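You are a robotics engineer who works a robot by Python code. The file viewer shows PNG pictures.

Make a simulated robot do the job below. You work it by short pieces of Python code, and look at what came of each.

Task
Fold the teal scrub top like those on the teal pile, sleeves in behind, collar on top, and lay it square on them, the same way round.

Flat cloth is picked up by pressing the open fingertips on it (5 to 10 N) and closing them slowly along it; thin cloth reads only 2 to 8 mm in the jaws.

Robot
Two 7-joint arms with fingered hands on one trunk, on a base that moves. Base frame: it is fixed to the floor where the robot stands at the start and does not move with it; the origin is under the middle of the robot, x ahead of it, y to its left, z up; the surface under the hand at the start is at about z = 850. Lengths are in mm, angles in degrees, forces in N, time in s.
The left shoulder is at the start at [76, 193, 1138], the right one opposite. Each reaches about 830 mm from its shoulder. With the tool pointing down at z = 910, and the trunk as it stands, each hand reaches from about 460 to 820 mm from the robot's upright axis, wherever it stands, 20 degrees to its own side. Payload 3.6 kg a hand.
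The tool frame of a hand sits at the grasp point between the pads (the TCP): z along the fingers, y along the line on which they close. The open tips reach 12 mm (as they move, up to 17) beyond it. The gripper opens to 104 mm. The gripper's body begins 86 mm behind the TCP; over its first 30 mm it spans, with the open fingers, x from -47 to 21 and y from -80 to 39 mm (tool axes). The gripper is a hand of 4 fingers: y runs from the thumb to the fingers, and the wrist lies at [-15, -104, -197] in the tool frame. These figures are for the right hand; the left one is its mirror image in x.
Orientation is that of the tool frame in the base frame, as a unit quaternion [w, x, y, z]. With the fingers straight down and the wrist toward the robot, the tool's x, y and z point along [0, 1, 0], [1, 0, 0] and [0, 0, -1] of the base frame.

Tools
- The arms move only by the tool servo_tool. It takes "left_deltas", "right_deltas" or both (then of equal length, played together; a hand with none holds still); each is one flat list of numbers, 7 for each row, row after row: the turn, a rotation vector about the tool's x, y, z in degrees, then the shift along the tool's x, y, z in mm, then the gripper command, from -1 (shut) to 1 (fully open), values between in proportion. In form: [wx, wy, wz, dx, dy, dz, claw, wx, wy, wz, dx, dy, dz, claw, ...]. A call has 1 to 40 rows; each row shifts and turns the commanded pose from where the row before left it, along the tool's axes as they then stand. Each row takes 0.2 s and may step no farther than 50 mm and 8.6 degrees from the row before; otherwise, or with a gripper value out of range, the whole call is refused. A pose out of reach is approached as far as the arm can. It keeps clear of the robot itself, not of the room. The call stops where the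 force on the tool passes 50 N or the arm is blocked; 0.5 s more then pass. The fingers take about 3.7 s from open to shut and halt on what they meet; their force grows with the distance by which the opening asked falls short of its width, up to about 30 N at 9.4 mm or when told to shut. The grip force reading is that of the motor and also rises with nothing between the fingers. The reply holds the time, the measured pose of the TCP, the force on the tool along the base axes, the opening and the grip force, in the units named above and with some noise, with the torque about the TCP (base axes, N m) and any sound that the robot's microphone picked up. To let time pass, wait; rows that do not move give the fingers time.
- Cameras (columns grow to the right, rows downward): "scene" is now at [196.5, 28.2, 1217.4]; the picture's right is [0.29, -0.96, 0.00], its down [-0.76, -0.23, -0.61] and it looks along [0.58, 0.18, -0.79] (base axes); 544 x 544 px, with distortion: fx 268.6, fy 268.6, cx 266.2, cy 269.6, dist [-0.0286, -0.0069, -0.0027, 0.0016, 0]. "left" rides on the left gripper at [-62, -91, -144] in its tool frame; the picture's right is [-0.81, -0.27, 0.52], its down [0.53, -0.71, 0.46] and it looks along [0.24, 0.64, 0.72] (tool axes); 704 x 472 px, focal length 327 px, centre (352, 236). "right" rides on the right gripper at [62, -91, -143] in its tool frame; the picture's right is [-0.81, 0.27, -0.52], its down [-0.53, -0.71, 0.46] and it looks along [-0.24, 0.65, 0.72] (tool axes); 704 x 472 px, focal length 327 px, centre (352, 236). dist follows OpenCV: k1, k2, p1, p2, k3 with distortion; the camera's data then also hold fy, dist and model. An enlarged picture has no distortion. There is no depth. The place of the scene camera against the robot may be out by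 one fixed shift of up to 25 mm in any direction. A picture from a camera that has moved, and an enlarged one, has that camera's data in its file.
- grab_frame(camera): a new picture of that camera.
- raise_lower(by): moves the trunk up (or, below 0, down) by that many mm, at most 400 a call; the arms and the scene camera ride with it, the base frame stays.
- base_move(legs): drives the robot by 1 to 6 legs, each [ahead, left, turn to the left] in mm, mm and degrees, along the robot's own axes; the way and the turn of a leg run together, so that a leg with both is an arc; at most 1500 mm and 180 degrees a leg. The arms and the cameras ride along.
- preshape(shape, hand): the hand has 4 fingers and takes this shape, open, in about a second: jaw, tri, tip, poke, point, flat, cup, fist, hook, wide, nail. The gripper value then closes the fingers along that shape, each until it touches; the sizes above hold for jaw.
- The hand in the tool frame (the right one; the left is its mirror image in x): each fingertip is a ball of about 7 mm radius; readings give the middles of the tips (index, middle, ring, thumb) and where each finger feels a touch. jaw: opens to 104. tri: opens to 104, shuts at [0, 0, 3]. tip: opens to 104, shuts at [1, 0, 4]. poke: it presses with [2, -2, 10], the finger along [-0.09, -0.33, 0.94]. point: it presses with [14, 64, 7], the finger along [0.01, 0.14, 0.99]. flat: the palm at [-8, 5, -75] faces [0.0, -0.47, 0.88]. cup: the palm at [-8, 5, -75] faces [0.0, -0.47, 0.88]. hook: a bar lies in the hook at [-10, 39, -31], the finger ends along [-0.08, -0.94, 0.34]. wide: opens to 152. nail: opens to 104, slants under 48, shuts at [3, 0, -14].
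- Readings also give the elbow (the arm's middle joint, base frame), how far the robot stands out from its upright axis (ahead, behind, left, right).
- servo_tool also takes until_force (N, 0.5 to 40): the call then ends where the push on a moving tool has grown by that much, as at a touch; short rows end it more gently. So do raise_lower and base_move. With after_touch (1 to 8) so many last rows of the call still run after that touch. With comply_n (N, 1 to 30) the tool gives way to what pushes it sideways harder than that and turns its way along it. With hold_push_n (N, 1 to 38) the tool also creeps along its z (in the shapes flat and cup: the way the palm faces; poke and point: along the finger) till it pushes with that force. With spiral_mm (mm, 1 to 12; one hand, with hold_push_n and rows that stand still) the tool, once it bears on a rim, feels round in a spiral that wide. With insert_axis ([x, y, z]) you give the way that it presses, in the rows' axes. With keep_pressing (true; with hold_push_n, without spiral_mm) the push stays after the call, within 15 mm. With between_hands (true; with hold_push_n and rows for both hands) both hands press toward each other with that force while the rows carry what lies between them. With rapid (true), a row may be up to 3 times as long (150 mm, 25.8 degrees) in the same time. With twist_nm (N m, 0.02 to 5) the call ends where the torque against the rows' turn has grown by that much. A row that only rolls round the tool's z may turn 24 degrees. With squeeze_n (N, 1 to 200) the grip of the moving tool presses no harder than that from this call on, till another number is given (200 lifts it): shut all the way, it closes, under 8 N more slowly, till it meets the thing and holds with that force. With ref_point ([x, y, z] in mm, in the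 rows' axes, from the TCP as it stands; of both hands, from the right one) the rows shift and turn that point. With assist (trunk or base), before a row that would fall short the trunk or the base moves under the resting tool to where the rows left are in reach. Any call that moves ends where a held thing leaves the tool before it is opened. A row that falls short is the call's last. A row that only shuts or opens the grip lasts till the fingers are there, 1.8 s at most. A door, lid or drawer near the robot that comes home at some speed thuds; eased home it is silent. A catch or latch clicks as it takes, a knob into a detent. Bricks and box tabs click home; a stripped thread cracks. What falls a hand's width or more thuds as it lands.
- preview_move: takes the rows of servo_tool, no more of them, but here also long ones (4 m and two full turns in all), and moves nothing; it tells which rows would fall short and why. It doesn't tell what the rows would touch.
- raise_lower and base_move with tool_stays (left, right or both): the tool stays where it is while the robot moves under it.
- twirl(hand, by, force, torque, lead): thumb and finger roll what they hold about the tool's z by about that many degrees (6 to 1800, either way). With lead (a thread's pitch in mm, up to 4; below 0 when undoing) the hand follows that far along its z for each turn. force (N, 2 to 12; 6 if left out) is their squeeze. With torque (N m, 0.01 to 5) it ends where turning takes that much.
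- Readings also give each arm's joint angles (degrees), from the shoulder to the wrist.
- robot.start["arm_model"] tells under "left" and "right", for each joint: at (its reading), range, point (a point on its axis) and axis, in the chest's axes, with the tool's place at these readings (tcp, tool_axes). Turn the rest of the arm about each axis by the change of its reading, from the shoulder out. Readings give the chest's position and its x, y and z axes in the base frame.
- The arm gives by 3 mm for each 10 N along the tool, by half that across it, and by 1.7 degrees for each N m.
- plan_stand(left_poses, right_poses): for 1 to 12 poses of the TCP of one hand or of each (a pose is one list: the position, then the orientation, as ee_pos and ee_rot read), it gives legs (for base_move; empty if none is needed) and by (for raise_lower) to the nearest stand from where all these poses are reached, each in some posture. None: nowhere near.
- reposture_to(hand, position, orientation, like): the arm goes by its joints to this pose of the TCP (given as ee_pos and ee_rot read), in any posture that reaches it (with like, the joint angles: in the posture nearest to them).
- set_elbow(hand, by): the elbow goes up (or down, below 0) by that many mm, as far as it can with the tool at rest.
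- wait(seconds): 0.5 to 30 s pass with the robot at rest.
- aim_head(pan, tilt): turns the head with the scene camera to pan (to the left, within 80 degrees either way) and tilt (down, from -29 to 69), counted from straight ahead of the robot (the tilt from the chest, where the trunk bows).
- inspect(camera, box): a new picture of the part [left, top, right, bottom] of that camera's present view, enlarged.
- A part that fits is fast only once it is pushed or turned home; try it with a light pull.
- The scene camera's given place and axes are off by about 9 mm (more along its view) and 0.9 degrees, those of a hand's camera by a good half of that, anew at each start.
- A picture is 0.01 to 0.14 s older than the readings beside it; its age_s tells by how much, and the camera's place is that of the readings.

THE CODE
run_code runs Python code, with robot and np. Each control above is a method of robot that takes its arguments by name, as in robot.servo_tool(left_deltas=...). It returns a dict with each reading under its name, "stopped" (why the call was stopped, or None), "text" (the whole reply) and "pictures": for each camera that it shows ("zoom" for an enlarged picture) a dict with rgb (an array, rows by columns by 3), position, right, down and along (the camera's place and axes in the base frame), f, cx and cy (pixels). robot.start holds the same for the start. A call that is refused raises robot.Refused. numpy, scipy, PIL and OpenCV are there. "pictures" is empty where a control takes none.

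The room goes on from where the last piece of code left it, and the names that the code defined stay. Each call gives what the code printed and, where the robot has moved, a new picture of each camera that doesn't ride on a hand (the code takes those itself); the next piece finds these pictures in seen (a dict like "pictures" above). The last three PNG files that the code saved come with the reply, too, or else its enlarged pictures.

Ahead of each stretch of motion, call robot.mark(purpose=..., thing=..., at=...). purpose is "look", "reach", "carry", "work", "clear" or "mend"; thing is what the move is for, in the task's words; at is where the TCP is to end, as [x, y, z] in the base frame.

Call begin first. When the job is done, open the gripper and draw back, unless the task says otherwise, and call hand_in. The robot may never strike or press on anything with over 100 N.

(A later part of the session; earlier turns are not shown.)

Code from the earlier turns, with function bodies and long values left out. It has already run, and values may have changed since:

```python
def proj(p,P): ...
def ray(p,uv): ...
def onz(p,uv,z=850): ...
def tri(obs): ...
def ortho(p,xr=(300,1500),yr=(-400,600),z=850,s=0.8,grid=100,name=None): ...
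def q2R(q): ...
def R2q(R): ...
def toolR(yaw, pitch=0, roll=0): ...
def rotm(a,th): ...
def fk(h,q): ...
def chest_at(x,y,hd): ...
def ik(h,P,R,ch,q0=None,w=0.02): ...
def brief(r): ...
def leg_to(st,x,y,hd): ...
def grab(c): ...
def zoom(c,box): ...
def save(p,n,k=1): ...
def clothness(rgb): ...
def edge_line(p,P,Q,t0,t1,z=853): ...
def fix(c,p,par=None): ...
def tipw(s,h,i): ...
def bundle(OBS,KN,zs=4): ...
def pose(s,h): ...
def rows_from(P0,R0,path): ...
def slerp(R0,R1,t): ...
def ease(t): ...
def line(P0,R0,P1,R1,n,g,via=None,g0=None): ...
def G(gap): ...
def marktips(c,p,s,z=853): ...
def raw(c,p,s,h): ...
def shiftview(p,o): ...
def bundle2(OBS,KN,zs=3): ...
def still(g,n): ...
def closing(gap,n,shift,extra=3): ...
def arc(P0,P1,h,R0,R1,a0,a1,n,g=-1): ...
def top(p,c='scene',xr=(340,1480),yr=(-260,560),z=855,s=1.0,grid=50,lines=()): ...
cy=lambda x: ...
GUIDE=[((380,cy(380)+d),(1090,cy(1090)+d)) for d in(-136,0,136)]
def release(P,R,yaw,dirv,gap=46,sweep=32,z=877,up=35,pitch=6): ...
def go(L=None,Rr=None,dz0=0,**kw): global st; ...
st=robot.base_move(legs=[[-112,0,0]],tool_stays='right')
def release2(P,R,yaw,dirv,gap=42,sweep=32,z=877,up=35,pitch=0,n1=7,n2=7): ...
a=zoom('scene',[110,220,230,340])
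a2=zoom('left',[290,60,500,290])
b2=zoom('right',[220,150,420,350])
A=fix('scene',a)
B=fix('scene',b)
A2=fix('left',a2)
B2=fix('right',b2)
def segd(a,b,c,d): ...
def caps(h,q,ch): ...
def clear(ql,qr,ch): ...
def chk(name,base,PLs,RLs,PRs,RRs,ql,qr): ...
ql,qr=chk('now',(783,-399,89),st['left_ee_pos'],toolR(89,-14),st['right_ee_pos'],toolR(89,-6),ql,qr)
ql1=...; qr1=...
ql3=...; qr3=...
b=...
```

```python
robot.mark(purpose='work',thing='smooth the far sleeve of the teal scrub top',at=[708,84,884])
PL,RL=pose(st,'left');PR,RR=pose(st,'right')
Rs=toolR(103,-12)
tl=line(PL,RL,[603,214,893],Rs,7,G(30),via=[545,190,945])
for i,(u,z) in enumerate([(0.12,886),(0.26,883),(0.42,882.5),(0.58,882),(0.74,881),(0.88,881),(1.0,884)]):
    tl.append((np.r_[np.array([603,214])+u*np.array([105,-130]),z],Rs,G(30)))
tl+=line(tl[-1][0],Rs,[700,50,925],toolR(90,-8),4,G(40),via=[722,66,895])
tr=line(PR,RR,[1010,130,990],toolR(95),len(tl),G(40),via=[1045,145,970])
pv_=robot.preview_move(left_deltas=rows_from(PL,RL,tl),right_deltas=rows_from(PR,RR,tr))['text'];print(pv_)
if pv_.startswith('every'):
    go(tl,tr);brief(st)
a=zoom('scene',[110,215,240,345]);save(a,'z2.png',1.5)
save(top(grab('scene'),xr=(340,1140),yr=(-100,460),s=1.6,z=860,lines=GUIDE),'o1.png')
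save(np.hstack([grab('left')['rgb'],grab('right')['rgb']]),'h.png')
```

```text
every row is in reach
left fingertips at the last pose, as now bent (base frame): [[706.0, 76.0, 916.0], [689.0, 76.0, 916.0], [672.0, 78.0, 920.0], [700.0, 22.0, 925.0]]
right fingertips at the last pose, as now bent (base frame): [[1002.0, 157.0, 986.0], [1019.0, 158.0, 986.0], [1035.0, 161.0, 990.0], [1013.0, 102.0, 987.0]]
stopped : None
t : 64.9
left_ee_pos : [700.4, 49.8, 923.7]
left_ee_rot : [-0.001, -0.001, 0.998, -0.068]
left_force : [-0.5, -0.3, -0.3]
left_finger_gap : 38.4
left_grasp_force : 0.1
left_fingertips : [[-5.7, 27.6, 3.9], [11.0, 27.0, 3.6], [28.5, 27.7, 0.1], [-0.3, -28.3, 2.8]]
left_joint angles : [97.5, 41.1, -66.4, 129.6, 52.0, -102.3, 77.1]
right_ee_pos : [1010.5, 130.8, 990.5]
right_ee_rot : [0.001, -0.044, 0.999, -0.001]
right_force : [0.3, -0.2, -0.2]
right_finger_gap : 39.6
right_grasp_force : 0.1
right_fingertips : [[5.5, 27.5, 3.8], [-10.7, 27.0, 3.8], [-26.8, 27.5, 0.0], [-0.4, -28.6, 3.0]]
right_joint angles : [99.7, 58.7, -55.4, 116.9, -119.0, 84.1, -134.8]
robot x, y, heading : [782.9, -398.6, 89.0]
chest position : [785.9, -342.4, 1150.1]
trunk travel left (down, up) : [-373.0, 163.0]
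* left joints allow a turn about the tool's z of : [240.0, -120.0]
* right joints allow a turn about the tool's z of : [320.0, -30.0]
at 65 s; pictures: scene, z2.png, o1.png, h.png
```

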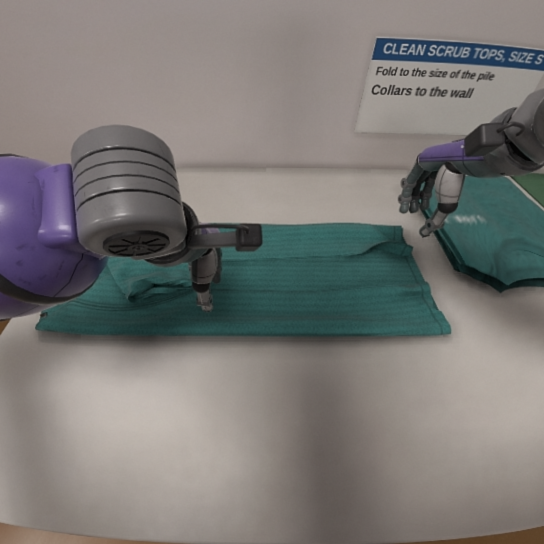

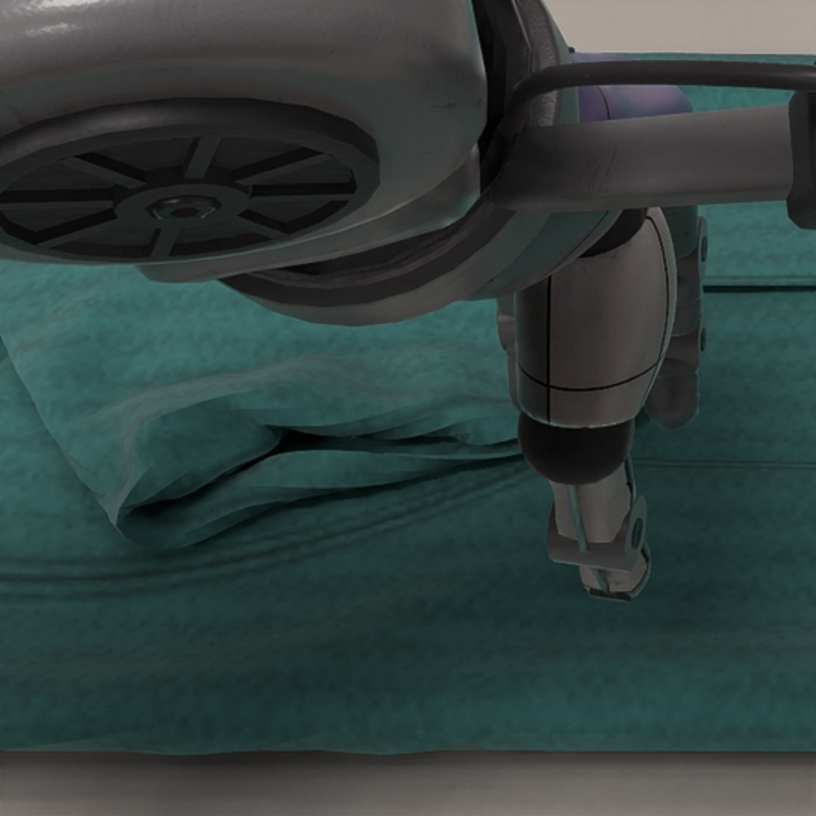

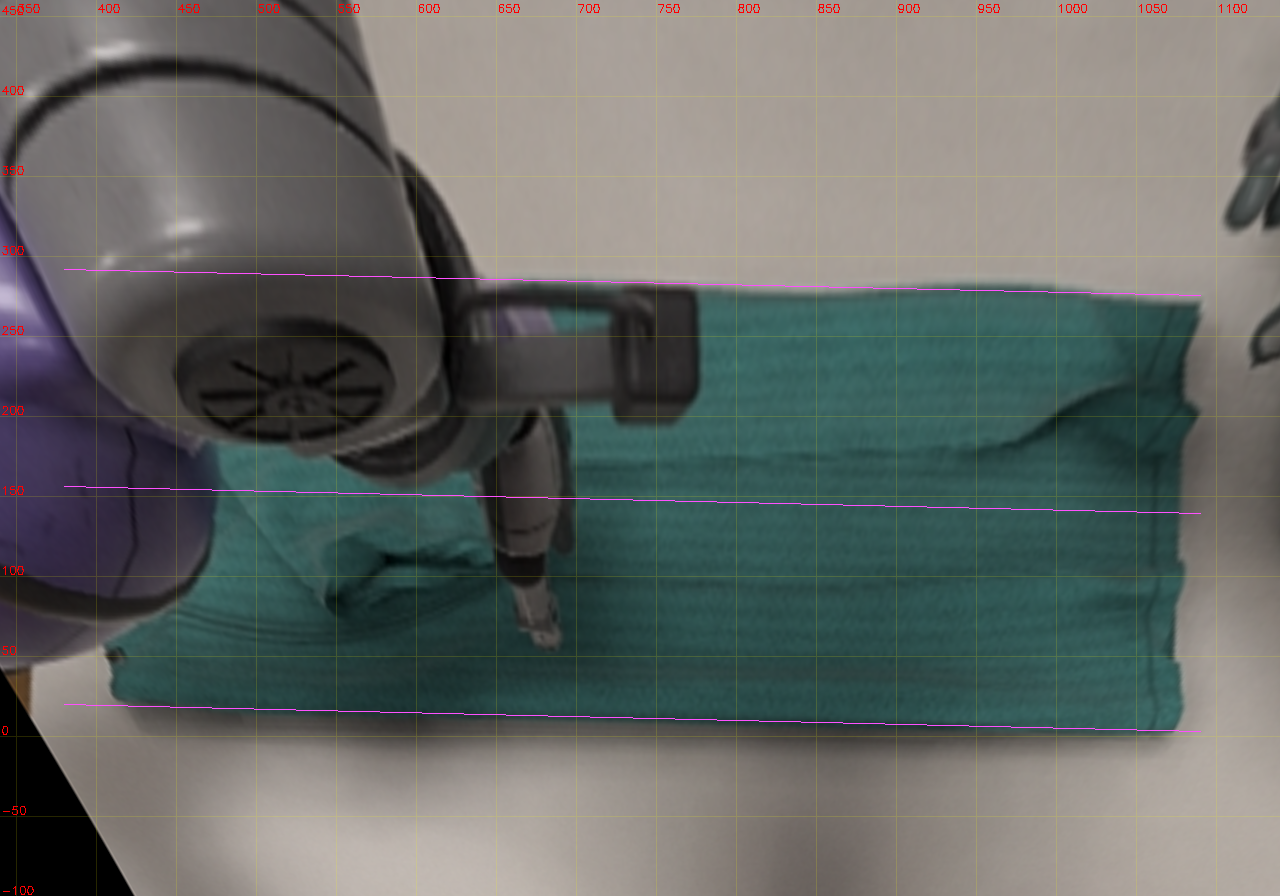

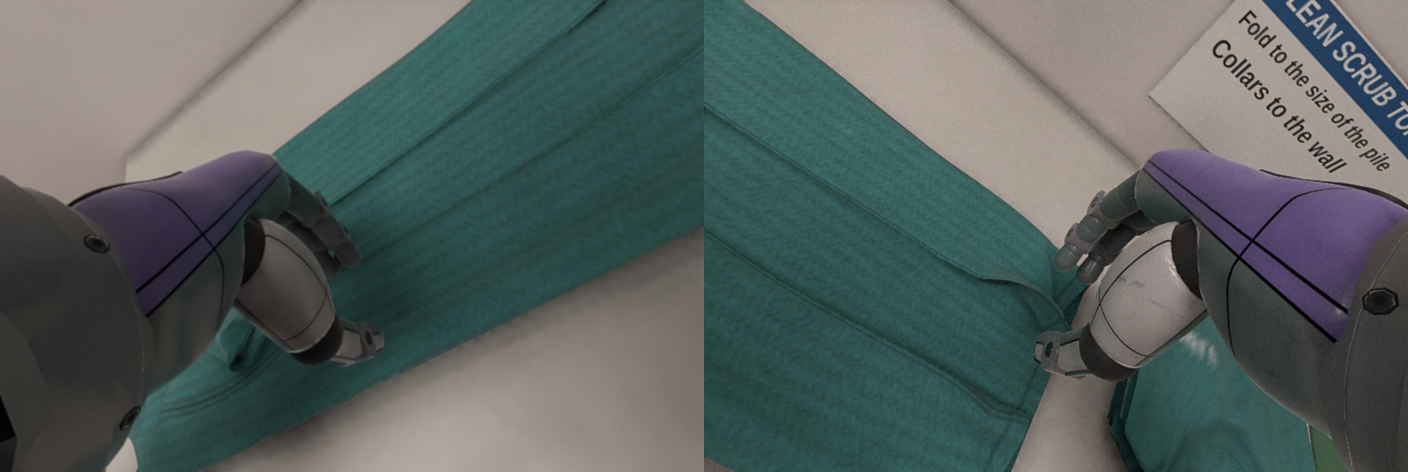

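```python
robot.mark(purpose='reach',thing='shoulders of the teal scrub top',at=[440,42,868])
st=robot.base_move(legs=[leg_to(st,575,-345,90)]);print(st['stopped'],st['left_ee_pos'],st['right_ee_pos'],st['robot x, y, heading'])
def chest(s): return np.array(s['chest position']),np.array(s['chest axes']).T
ch=chest(st);q0=np.array(st['right_joint angles'])
for tgt,yaw in (([600,240,1000],150),([520,250,970],175),([700,200,1000],120)):
    q1,e,er,el=ik('right',tgt,toolR(yaw),ch,[100,20,-55,70,75,-80,-30],w=0.05);print(np.round(q1),e)
    print([tuple(np.round(ch[1]@fk('right',q0+(q1-q0)*t)[0]+ch[0]).astype(int)) for t in np.linspace(0,1,9)])
S5=grab('scene')
save(top(S5,xr=(340,1000),yr=(-100,400),s=1.8,z=856,lines=GUIDE),'o1.png')
```

```text
None [483.9, 101.5, 924.1] [792.1, 188.3, 990.4] [576.4, -348.0, 90.0]
[102.  24. -50.  85.  75. -83.  -9.] 0.022754648976886588
[(np.int64(792), np.int64(188), np.int64(990)), (np.int64(655), np.int64(170), np.int64(1040)), (np.int64(578), np.int64(160), np.int64(1153)), (np.int64(580), np.int64(196), np.int64(1270)), (np.int64(631), np.int64(276), np.int64(1321)), (np.int64(678), np.int64(360), np.int64(1279)), (np.int64(683), np.int64(394), np.int64(1170)), (np.int64(645), np.int64(349), np.int64(1058)), (np.int64(600), np.int64(240), np.int64(1000))]
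[105.   8. -53.  61.  82. -83. -40.] 0.023423748742733848
[(np.int64(792), np.int64(188), np.int64(990)), (np.int64(650), np.int64(179), np.int64(1039)), (np.int64(570), np.int64(183), np.int64(1155)), (np.int64(570), np.int64(236), np.int64(1270)), (np.int64(618), np.int64(331), np.int64(1311)), (np.int64(656), np.int64(420), np.int64(1249)), (np.int64(643), np.int64(444), np.int64(1123)), (np.int64(583), np.int64(379), np.int64(1010)), (np.int64(520), np.int64(250), np.int64(970))]
[ 93.  40. -42. 110.  62. -90.  23.] 0.051431990937679306
[(np.int64(792), np.int64(188), np.int64(990)), (np.int64(658), np.int64(163), np.int64(1042)), (np.int64(588), np.int64(142), np.int64(1154)), (np.int64(596), np.int64(163), np.int64(1269)), (np.int64(655), np.int64(227), np.int64(1323)), (np.int64(715), np.int64(299), np.int64(1287)), (np.int64(739), np.int64(330), np.int64(1186)), (np.int64(725), np.int64(294), np.int64(1073)), (np.int64(700), np.int64(200), np.int64(1000))]
at 67 s; pictures: scene, o1.png
```

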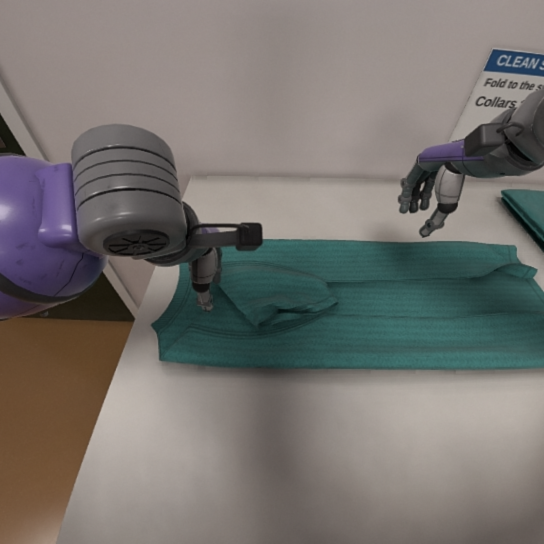

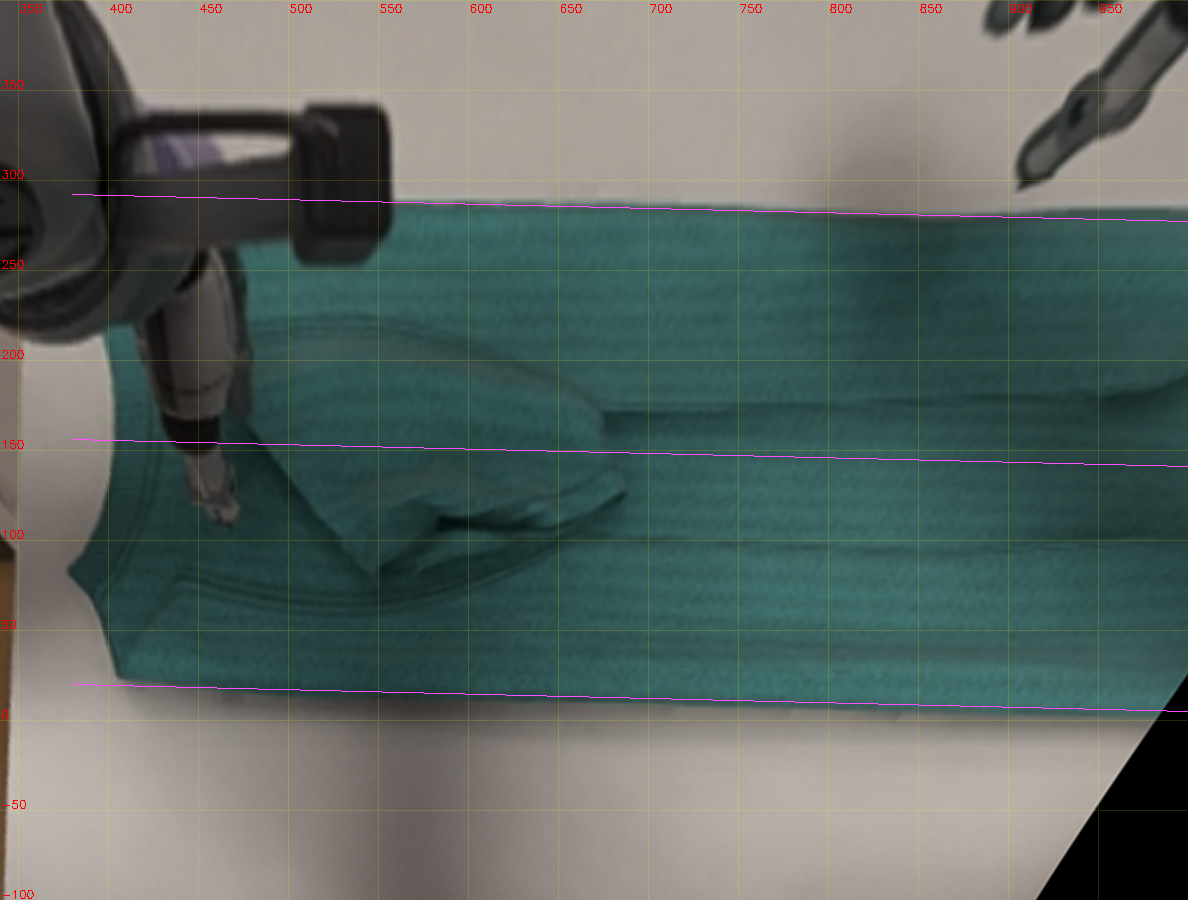

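```python
PL,RL=pose(st,'left');PR,RR=pose(st,'right')
tl=line(PL,RL,[434,42,900],toolR(-1),14,G(40));tr=line(PR,RR,[448,255,900],toolR(179),14,G(40))
print(robot.preview_move(left_deltas=rows_from(PL,RL,tl),right_deltas=rows_from(PR,RR,tr))['text'])
print(st['right_joint angles'])
```

```text
right hand would fall short: row 8, 9, 10, 11, 12, 13, 14 (row 8: joint 7 at its end (1 is at the shoulder); short by 7.0 mm and 2.0 degrees; another posture of the arm reaches the last pose; with assist the robot looks for a place from which the rows are in reach)
left fingertips at the last pose, as now bent (base frame): [[461.0, 36.0, 896.0], [461.0, 53.0, 896.0], [462.0, 70.0, 900.0], [406.0, 43.0, 897.0]]
right fingertips at the last pose, as now bent (base frame): [[421.0, 249.0, 896.0], [421.0, 266.0, 896.0], [420.0, 282.0, 900.0], [476.0, 254.0, 897.0]]
[99.7, 58.6, -55.4, 116.9, -119.0, 84.2, -134.7]
at 67 s; pictures: scene
```

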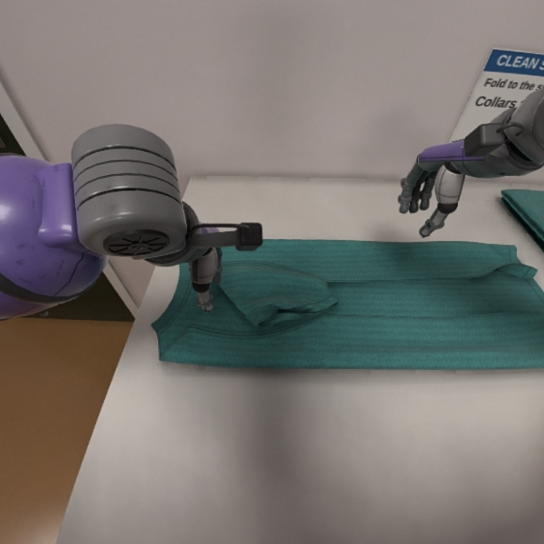

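```python
tl=line(PL,RL,[435,42,895],toolR(-1),13,G(40))
go(tl);print(st['stopped'],st['left_ee_pos'],st['left_joint angles'])
try:
    st=robot.reposture_to(hand='right',position=[500,252,950],orientation=R2q(toolR(175)),like=[104,5,-53,57,82,-80,-42]);brief(st)
except robot.Refused as e: print('refused',e)
S6={c:grab(c) for c in('scene','left','right')}
save(np.hstack([marktips('left',S6['left'],st,855),marktips('right',S6['right'],st,855)]),'h.png',1.4)
```

```text
Traceback (most recent call last):
  File "code39", line 3, in <module>
    go(tl);print(st['stopped'],st['left_ee_pos'],st['left_joint angles'])
    ~~^^^^
  File "code29", line 9, in go
    st=robot.servo_tool(**a,**kw);LOG.append(st);return st
Refused: row 6 steps farther than a row can; nothing moved
at 67 s; pictures: scene
```

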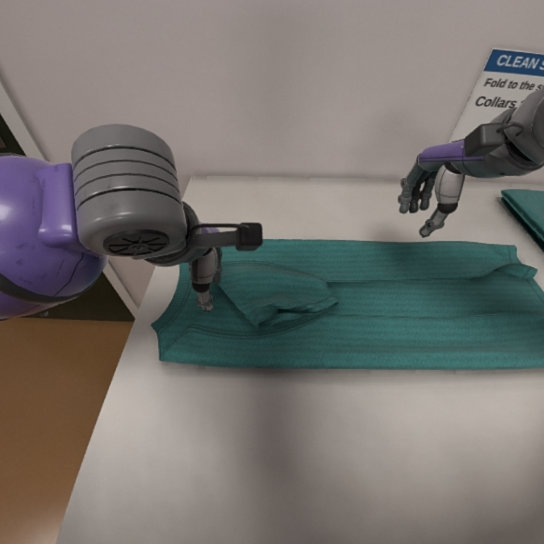

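```python
tl=line(PL,RL,[435,42,895],toolR(-1),14,G(40))
go(tl);print(st['stopped'],st['left_ee_pos'],st['left_joint angles'])
try:
    st=robot.reposture_to(hand='right',position=[500,252,950],orientation=R2q(toolR(175)),like=[104,5,-53,57,82,-80,-42]);brief(st)
except robot.Refused as e: print('refused',e)
S6={c:grab(c) for c in('scene','left','right')}
save(np.hstack([marktips('left',S6['left'],st,855),marktips('right',S6['right'],st,855)]),'h.png',1.4)
```

```text
None [434.4, 42.1, 894.4] [87.8, 64.2, -61.6, 122.8, 101.0, -66.9, -40.3]
stopped : None
t : 75.6
left_ee_pos : [434.4, 42.1, 894.9]
left_ee_rot : [0.0, 0.714, 0.7, -0.001]
left_force : [0.0, 0.0, -0.3]
left_finger_gap : 38.4
left_grasp_force : 0.2
left_fingertips : [[-5.7, 27.6, 3.9], [11.0, 27.0, 3.6], [28.5, 27.7, 0.1], [-0.3, -28.3, 2.8]]
left_joint angles : [87.9, 64.1, -61.6, 122.9, 101.0, -67.0, -40.1]
right_ee_pos : [499.7, 251.9, 949.8]
right_ee_rot : [0.001, -0.675, 0.738, 0.001]
right_force : [-0.1, -0.1, 0.0]
right_finger_gap : 39.6
right_grasp_force : 0.1
right_fingertips : [[5.5, 27.5, 3.8], [-10.7, 27.0, 3.8], [-26.8, 27.5, 0.0], [-0.4, -28.6, 3.0]]
right_joint angles : [104.8, 5.7, -55.2, 58.0, 82.4, -79.8, -40.8]
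robot x, y, heading : [576.0, -347.9, 90.0]
chest position : [575.8, -288.7, 1150.1]
trunk travel left (down, up) : [-373.0, 163.0]
at 76 s; pictures: scene, h.png
```

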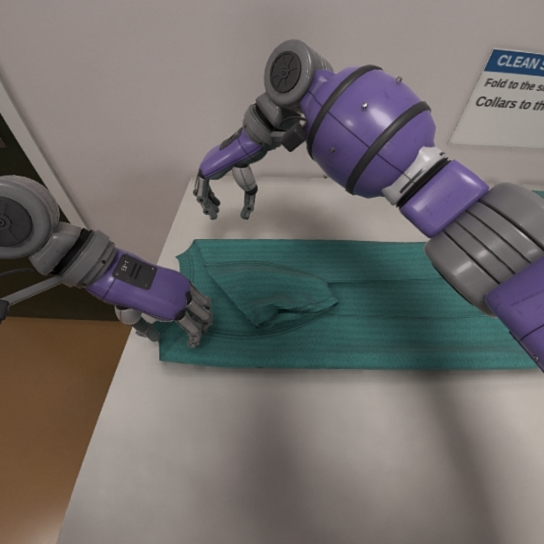

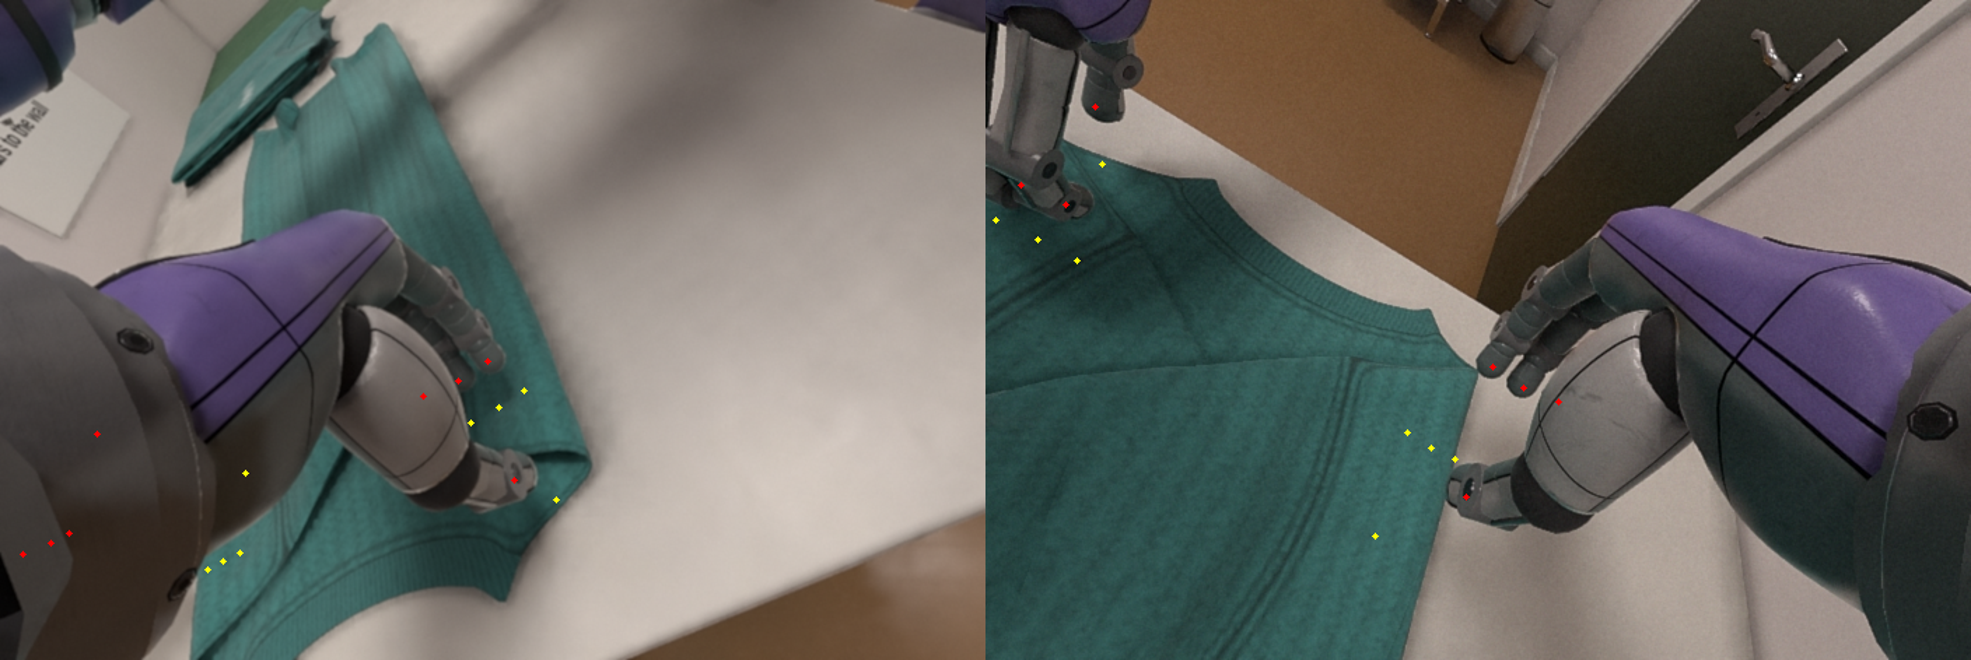

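```python
lp=fix('left',S6['left']);rp=fix('right',S6['right'])
for nm,uv in [('far corner',(1477,376)),('far collar base',(1440,338)),('far tip',(1430,310)),('near tip',(1215,180)),('near base',(1172,177)),('far flap seam',(1350,357)),('far crease',(1410,640))]:
    print(nm,np.round(onz(rp,(np.array(uv)-[986,0])/1.4,854),1))
for nm,uv in [('near corner',(591,464)),('near base',(522,553)),('near tip',(505,600)),('crease',(500,258))]:
    print(nm,np.round(onz(lp,np.array(uv)/1.4,854),1))
```

```text
far corner [413.6 281.9 854. ]
far collar base [400.1 249.1 854. ]
far tip [382.9 236.  854. ]
near tip [375.9  85.1 854. ]
near base [389.9  68.6 854. ]
far flap seam [443.7 201.6 854. ]
far crease [564.  282.1 854. ]
near corner [412.5  21.5 854. ]
near base [393.5  65.4 854. ]
near tip [380.4  79.4 854. ]
crease [556.7  16.5 854. ]
at 76 s; pictures: none, as the robot has not moved
```

```python
PL,RL=pose(st,'left');PR,RR=pose(st,'right')
tl=line(PL,RL,[435,42,872],toolR(-1,3.5),6,G(40));tr=line(PR,RR,[440,252,872],toolR(179,-1.5),6,G(40),via=[448,252,915])
go(tl,tr);print(st['stopped'],st['left_ee_pos'],st['left_force'],st['right_ee_pos'],st['right_force'])
st=robot.servo_tool(left_deltas=still(G(40),7),right_deltas=still(G(40),7),hold_push_n=7.5);brief(st);print(st['left_wrist_torque'],st['right_wrist_torque'])
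a=zoom('left',[270,190,450,400]);b=zoom('right',[260,200,440,410])
save(np.hstack([a['rgb'],b['rgb']]),'z1.png')
save(zoom('scene',[100,200,280,380]),'z2.png',1.5)
```

```text
None [435.2, 42.3, 871.3] [0.0, -0.5, -0.4] [440.0, 251.5, 872.6] [0.1, -0.4, 0.4]
stopped : None
t : 79.2
left_ee_pos : [435.8, 42.2, 864.4]
left_ee_rot : [0.019, 0.712, 0.701, 0.024]
left_force : [-0.5, 0.2, 8.4]
left_finger_gap : 39.2
left_grasp_force : 0.1
left_fingertips : [[-5.7, 27.6, 3.9], [11.0, 27.0, 3.6], [28.5, 27.7, 0.1], [-0.3, -28.3, 2.8]]
left_joint angles : [82.2, 65.1, -62.2, 120.9, 101.1, -60.8, -46.4]
right_ee_pos : [439.9, 251.4, 864.2]
right_ee_rot : [0.01, -0.701, 0.713, -0.01]
right_force : [0.4, 1.0, 8.3]
right_finger_gap : 38.4
right_grasp_force : 0.1
right_fingertips : [[5.9, 26.2, 3.9], [-10.7, 27.0, 3.8], [-26.8, 27.5, 0.0], [-0.4, -28.6, 3.0]]
right_joint angles : [105.2, -7.1, -68.0, 35.6, 90.4, -68.9, -54.6]
robot x, y, heading : [576.1, -347.9, 90.0]
chest position : [576.2, -289.7, 1150.3]
trunk travel left (down, up) : [-373.0, 163.0]
* left_mean force : [-0.51, -0.21, 5.03]
* right_mean force : [0.11, 0.53, 4.39]
* left joints allow a turn about the tool's z of : [170.0, -60.0]
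* right joints allow a turn about the tool's z of : [120.0, 0.0]
[-0.03, 0.17, -0.02] [0.0, 0.01, 0.02]
at 79 s; pictures: scene, z1.png, z2.png
```

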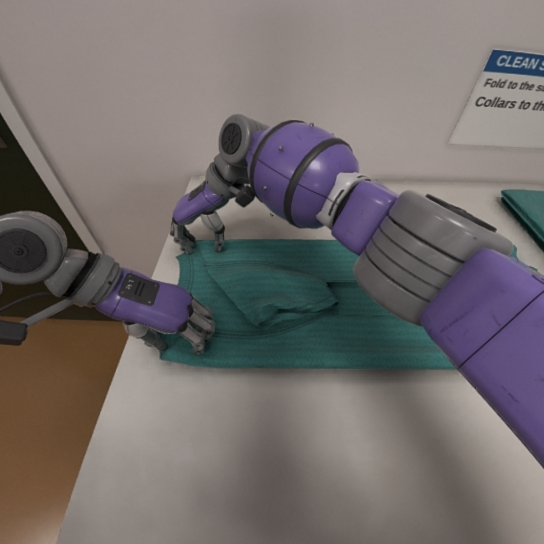

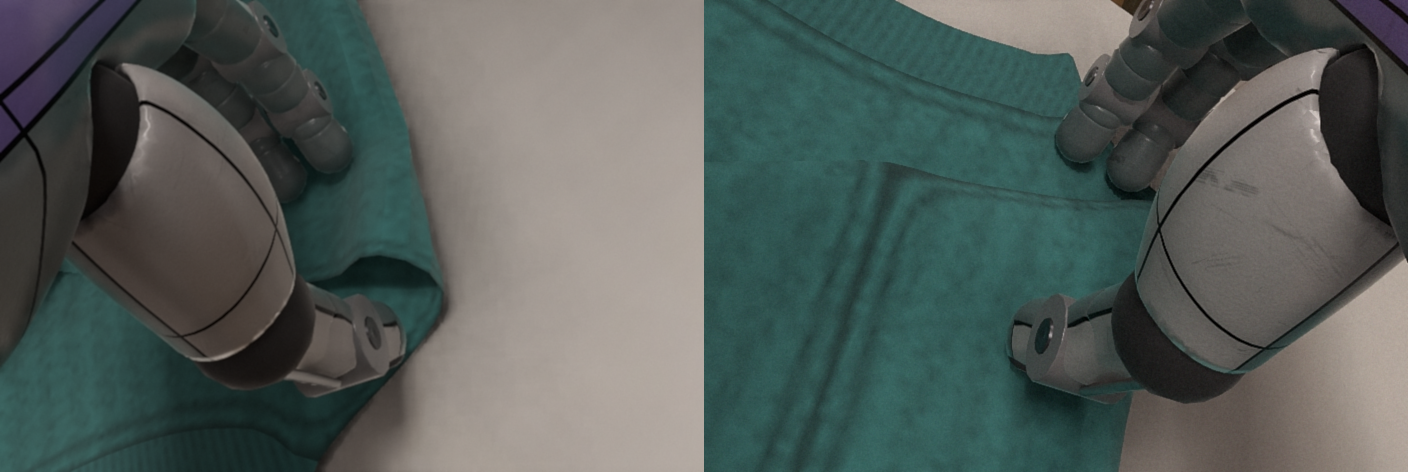

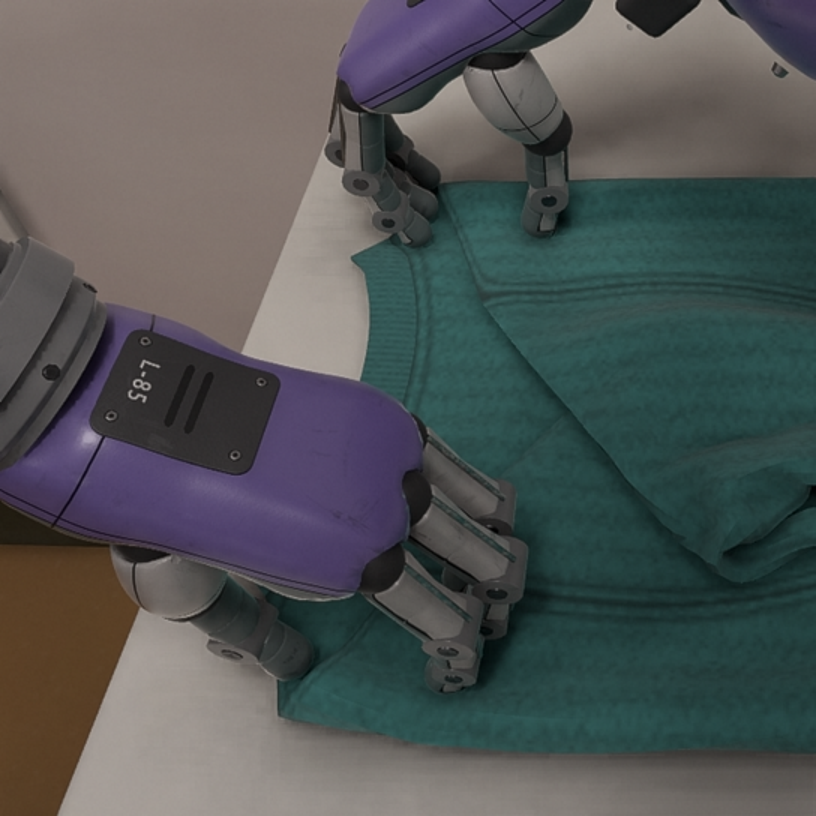

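```python
PL,RL=pose(st,'left');PR,RR=pose(st,'right')
def closepath(P,R,R1,d,gap,n=9,extra=3):
    out=[(P+np.array(d,float)*i/n,slerp(R,R1,i/n),G(gap*(1-i/n))) for i in range(1,n+1)]
    return out+[out[-1]]*extra
go(closepath(PL,RL,toolR(-1,1),[19,0,0],39),closepath(PR,RR,RR,[25,0,0],39),hold_push_n=7.5);brief(st)
a=zoom('left',[270,190,450,400]);b=zoom('right',[260,200,440,410])
save(np.hstack([a['rgb'],b['rgb']]),'z1.png')
save(zoom('scene',[110,200,290,380]),'z2.png',1.5)
```

```text
stopped : None
t : 82.1
left_ee_pos : [455.5, 42.1, 864.2]
left_ee_rot : [0.008, 0.712, 0.702, 0.008]
left_force : [-0.4, -1.0, 7.8]
left_finger_gap : 8.0
left_grasp_force : 29.9
left_fingertips : [[-6.7, 12.0, 4.3], [10.7, 10.0, 2.4], [27.6, 7.2, 0.5], [-3.0, -1.6, -0.1]]
left_joint angles : [84.1, 61.0, -63.4, 121.8, 96.2, -62.9, -39.6]
right_ee_pos : [464.1, 250.8, 863.6]
right_ee_rot : [0.007, -0.702, 0.713, -0.008]
right_force : [-1.3, -0.3, 7.7]
right_finger_gap : 6.0
right_grasp_force : 29.5
right_fingertips : [[6.2, 9.8, 4.1], [-10.5, 11.1, 3.1], [-28.2, 5.8, 1.1], [-1.7, -0.7, -0.9]]
right_joint angles : [103.6, -1.4, -67.5, 43.3, 89.9, -69.7, -52.6]
robot x, y, heading : [576.1, -347.9, 90.0]
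chest position : [576.0, -289.7, 1150.3]
trunk travel left (down, up) : [-373.0, 163.0]
* left_mean force : [-1.1, 0.58, 7.65]
* right_mean force : [-1.22, -0.59, 8.29]
* left joints allow a turn about the tool's z of : [170.0, -60.0]
* right joints allow a turn about the tool's z of : [140.0, -10.0]
at 83 s; pictures: scene, z1.png, z2.png
```

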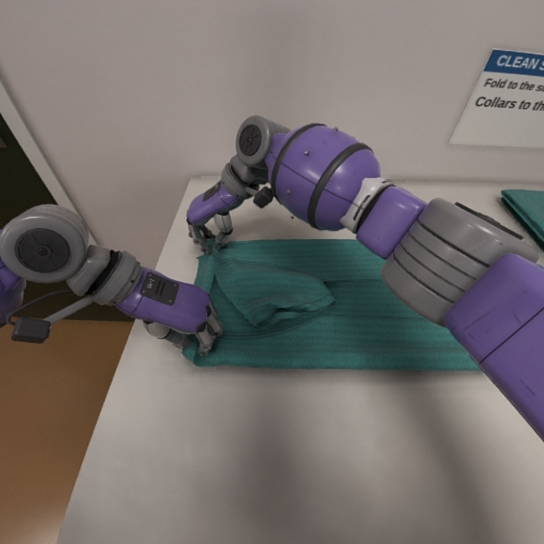

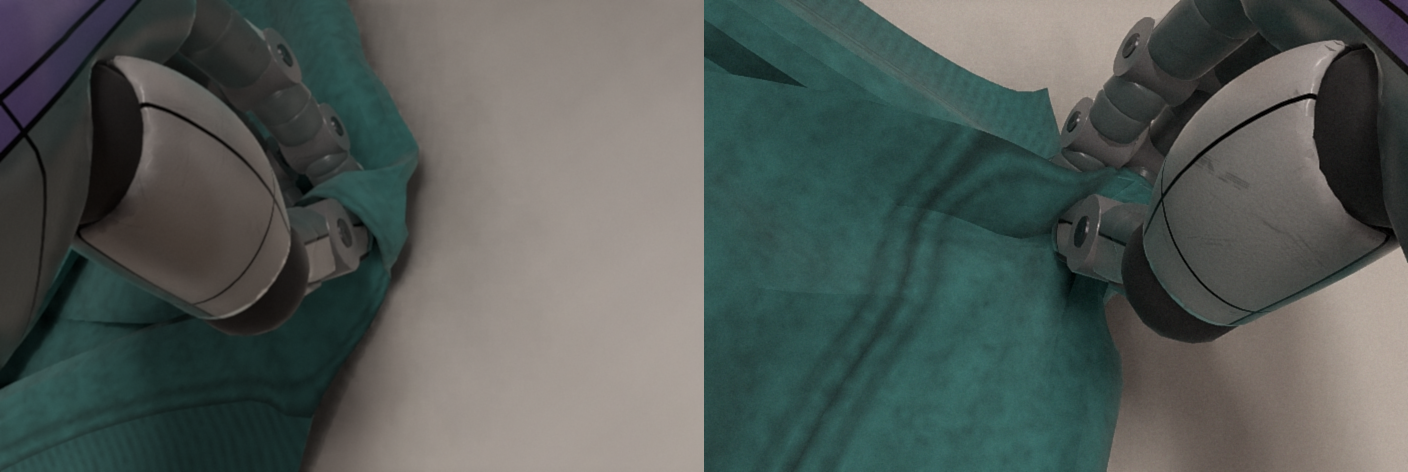

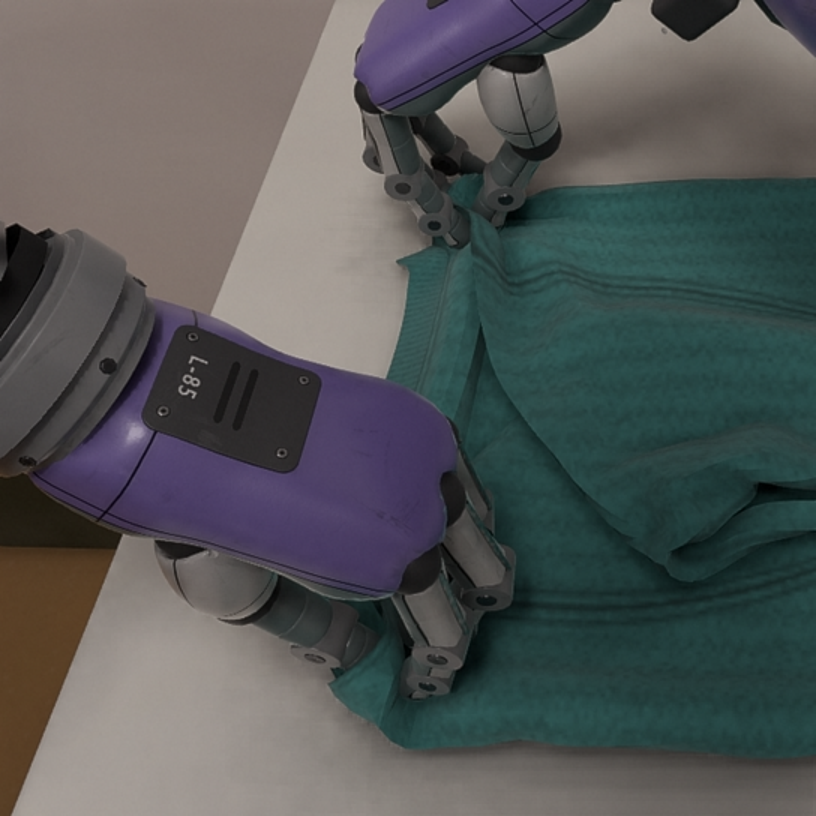

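```python
robot.mark(purpose='work',thing='fold the collar end of the teal scrub top over onto the hem',at=[1025,29,882])
PL,RL=pose(st,'left');PR,RR=pose(st,'right')
tl=line(PL,RL,[565,38,958],toolR(-1,-8),8,-1,via=[480,41,945]);tr=line(PR,RR,[574,250,958],toolR(179,8),8,-1,via=[489,251,945])
pv_=robot.preview_move(left_deltas=rows_from(PL,RL,tl),right_deltas=rows_from(PR,RR,tr))['text'];print(pv_)
if pv_.startswith('every'):
    go(tl,tr,dz0=4.5);brief(st)
save(zoom('scene',[130,150,400,420]),'z2.png',1.8)
save(np.hstack([grab('left')['rgb'],grab('right')['rgb']]),'h.png',1.3)
```

```text
every row is in reach
left fingertips at the last pose, as now bent (base frame): [[576.0, 30.0, 948.0], [575.0, 49.0, 949.0], [572.0, 66.0, 952.0], [563.0, 35.0, 954.0]]
right fingertips at the last pose, as now bent (base frame): [[565.0, 244.0, 951.0], [564.0, 261.0, 952.0], [571.0, 278.0, 954.0], [577.0, 251.0, 954.0]]
stopped : None
t : 84.7
left_ee_pos : [564.6, 38.7, 958.9]
left_ee_rot : [-0.047, 0.712, 0.698, -0.052]
left_force : [-0.1, 0.6, -0.4]
left_finger_gap : 3.2
left_grasp_force : 30.6
left_fingertips : [[-5.5, 13.2, 4.6], [11.8, 8.9, 4.3], [28.2, 4.2, -0.3], [-1.9, -2.4, 0.6]]
left_joint angles : [104.4, 35.6, -66.4, 121.0, 91.0, -80.2, -8.6]
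right_ee_pos : [574.7, 250.2, 957.9]
right_ee_rot : [-0.045, -0.699, 0.712, 0.047]
right_force : [0.1, -0.6, 0.1]
right_finger_gap : 3.2
right_grasp_force : 30.0
right_fingertips : [[7.7, 10.8, 4.6], [-12.0, 9.0, 4.0], [-27.1, 4.4, 0.8], [-0.5, -0.8, -1.0]]
right_joint angles : [104.1, 20.2, -58.2, 65.1, 98.8, -77.3, -50.9]
robot x, y, heading : [576.0, -347.9, 90.0]
chest position : [575.7, -288.8, 1150.6]
trunk travel left (down, up) : [-373.0, 163.0]
* left joints allow a turn about the tool's z of : [170.0, -180.0]
* right joints allow a turn about the tool's z of : [190.0, -30.0]
at 85 s; pictures: scene, z2.png, h.png
```

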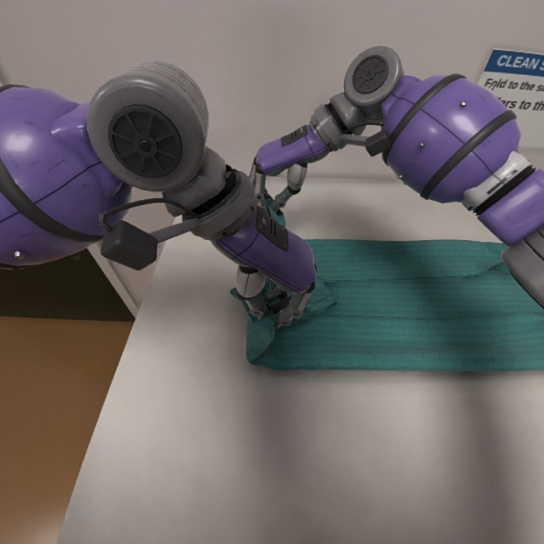

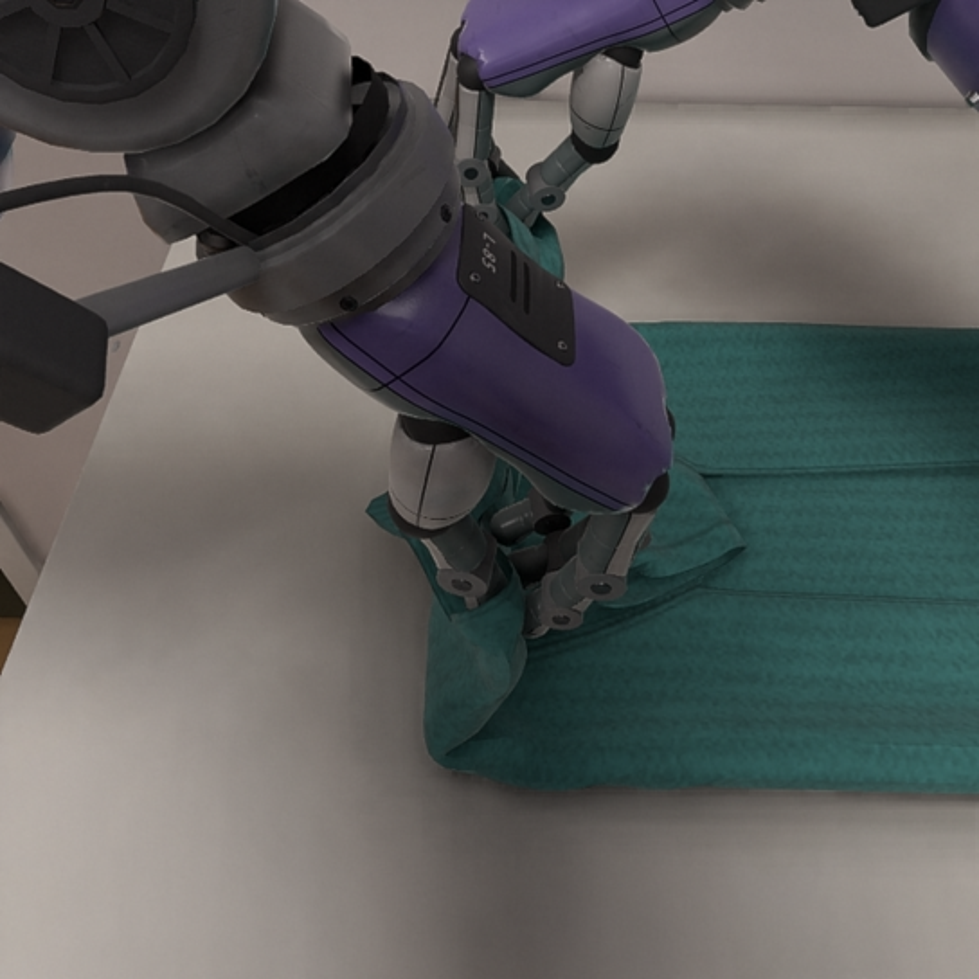

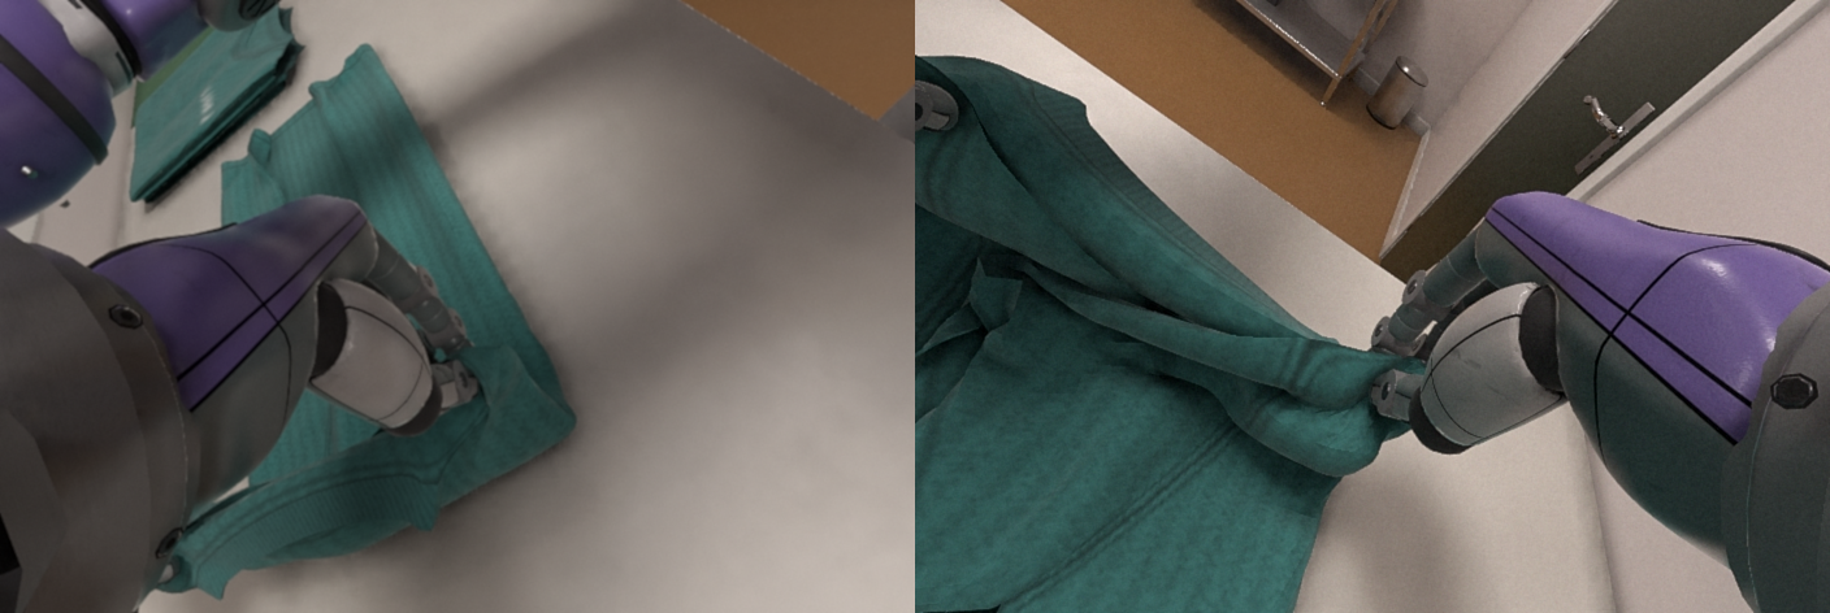

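```python
st=robot.base_move(legs=[[-9,-365,0]]);brief(st)
save(zoom('scene',[0,150,400,450]),'z2.png',2)
save(np.hstack([grab('left')['rgb'],grab('right')['rgb']]),'h.png',1.3)
save(top(grab('scene'),xr=(600,1240),yr=(-100,400),s=1.8,z=856,lines=GUIDE),'o1.png')
```

```text
stopped : None
t : 88.8
left_ee_pos : [935.2, 30.8, 958.5]
left_ee_rot : [-0.047, 0.712, 0.699, -0.053]
left_force : [-0.2, 1.2, -0.1]
left_finger_gap : 3.2
left_grasp_force : 30.0
left_fingertips : [[-5.5, 13.2, 4.6], [11.8, 8.9, 4.3], [28.2, 4.2, -0.3], [-1.9, -2.4, 0.6]]
left_joint angles : [104.4, 35.6, -66.4, 121.1, 90.9, -80.1, -8.6]
right_ee_pos : [944.4, 242.8, 957.8]
right_ee_rot : [-0.045, -0.7, 0.711, 0.047]
right_force : [-0.1, -0.5, -0.2]
right_finger_gap : 3.2
right_grasp_force : 30.0
right_fingertips : [[7.7, 10.8, 4.6], [-12.0, 9.0, 4.0], [-27.1, 4.4, 0.8], [-0.5, -0.8, -1.0]]
right_joint angles : [104.1, 20.2, -58.2, 65.0, 98.8, -77.3, -50.8]
robot x, y, heading : [948.7, -353.2, 90.1]
chest position : [947.1, -296.2, 1150.4]
trunk travel left (down, up) : [-374.0, 162.0]
at 89 s; pictures: scene, z2.png, h.png, o1.png
```

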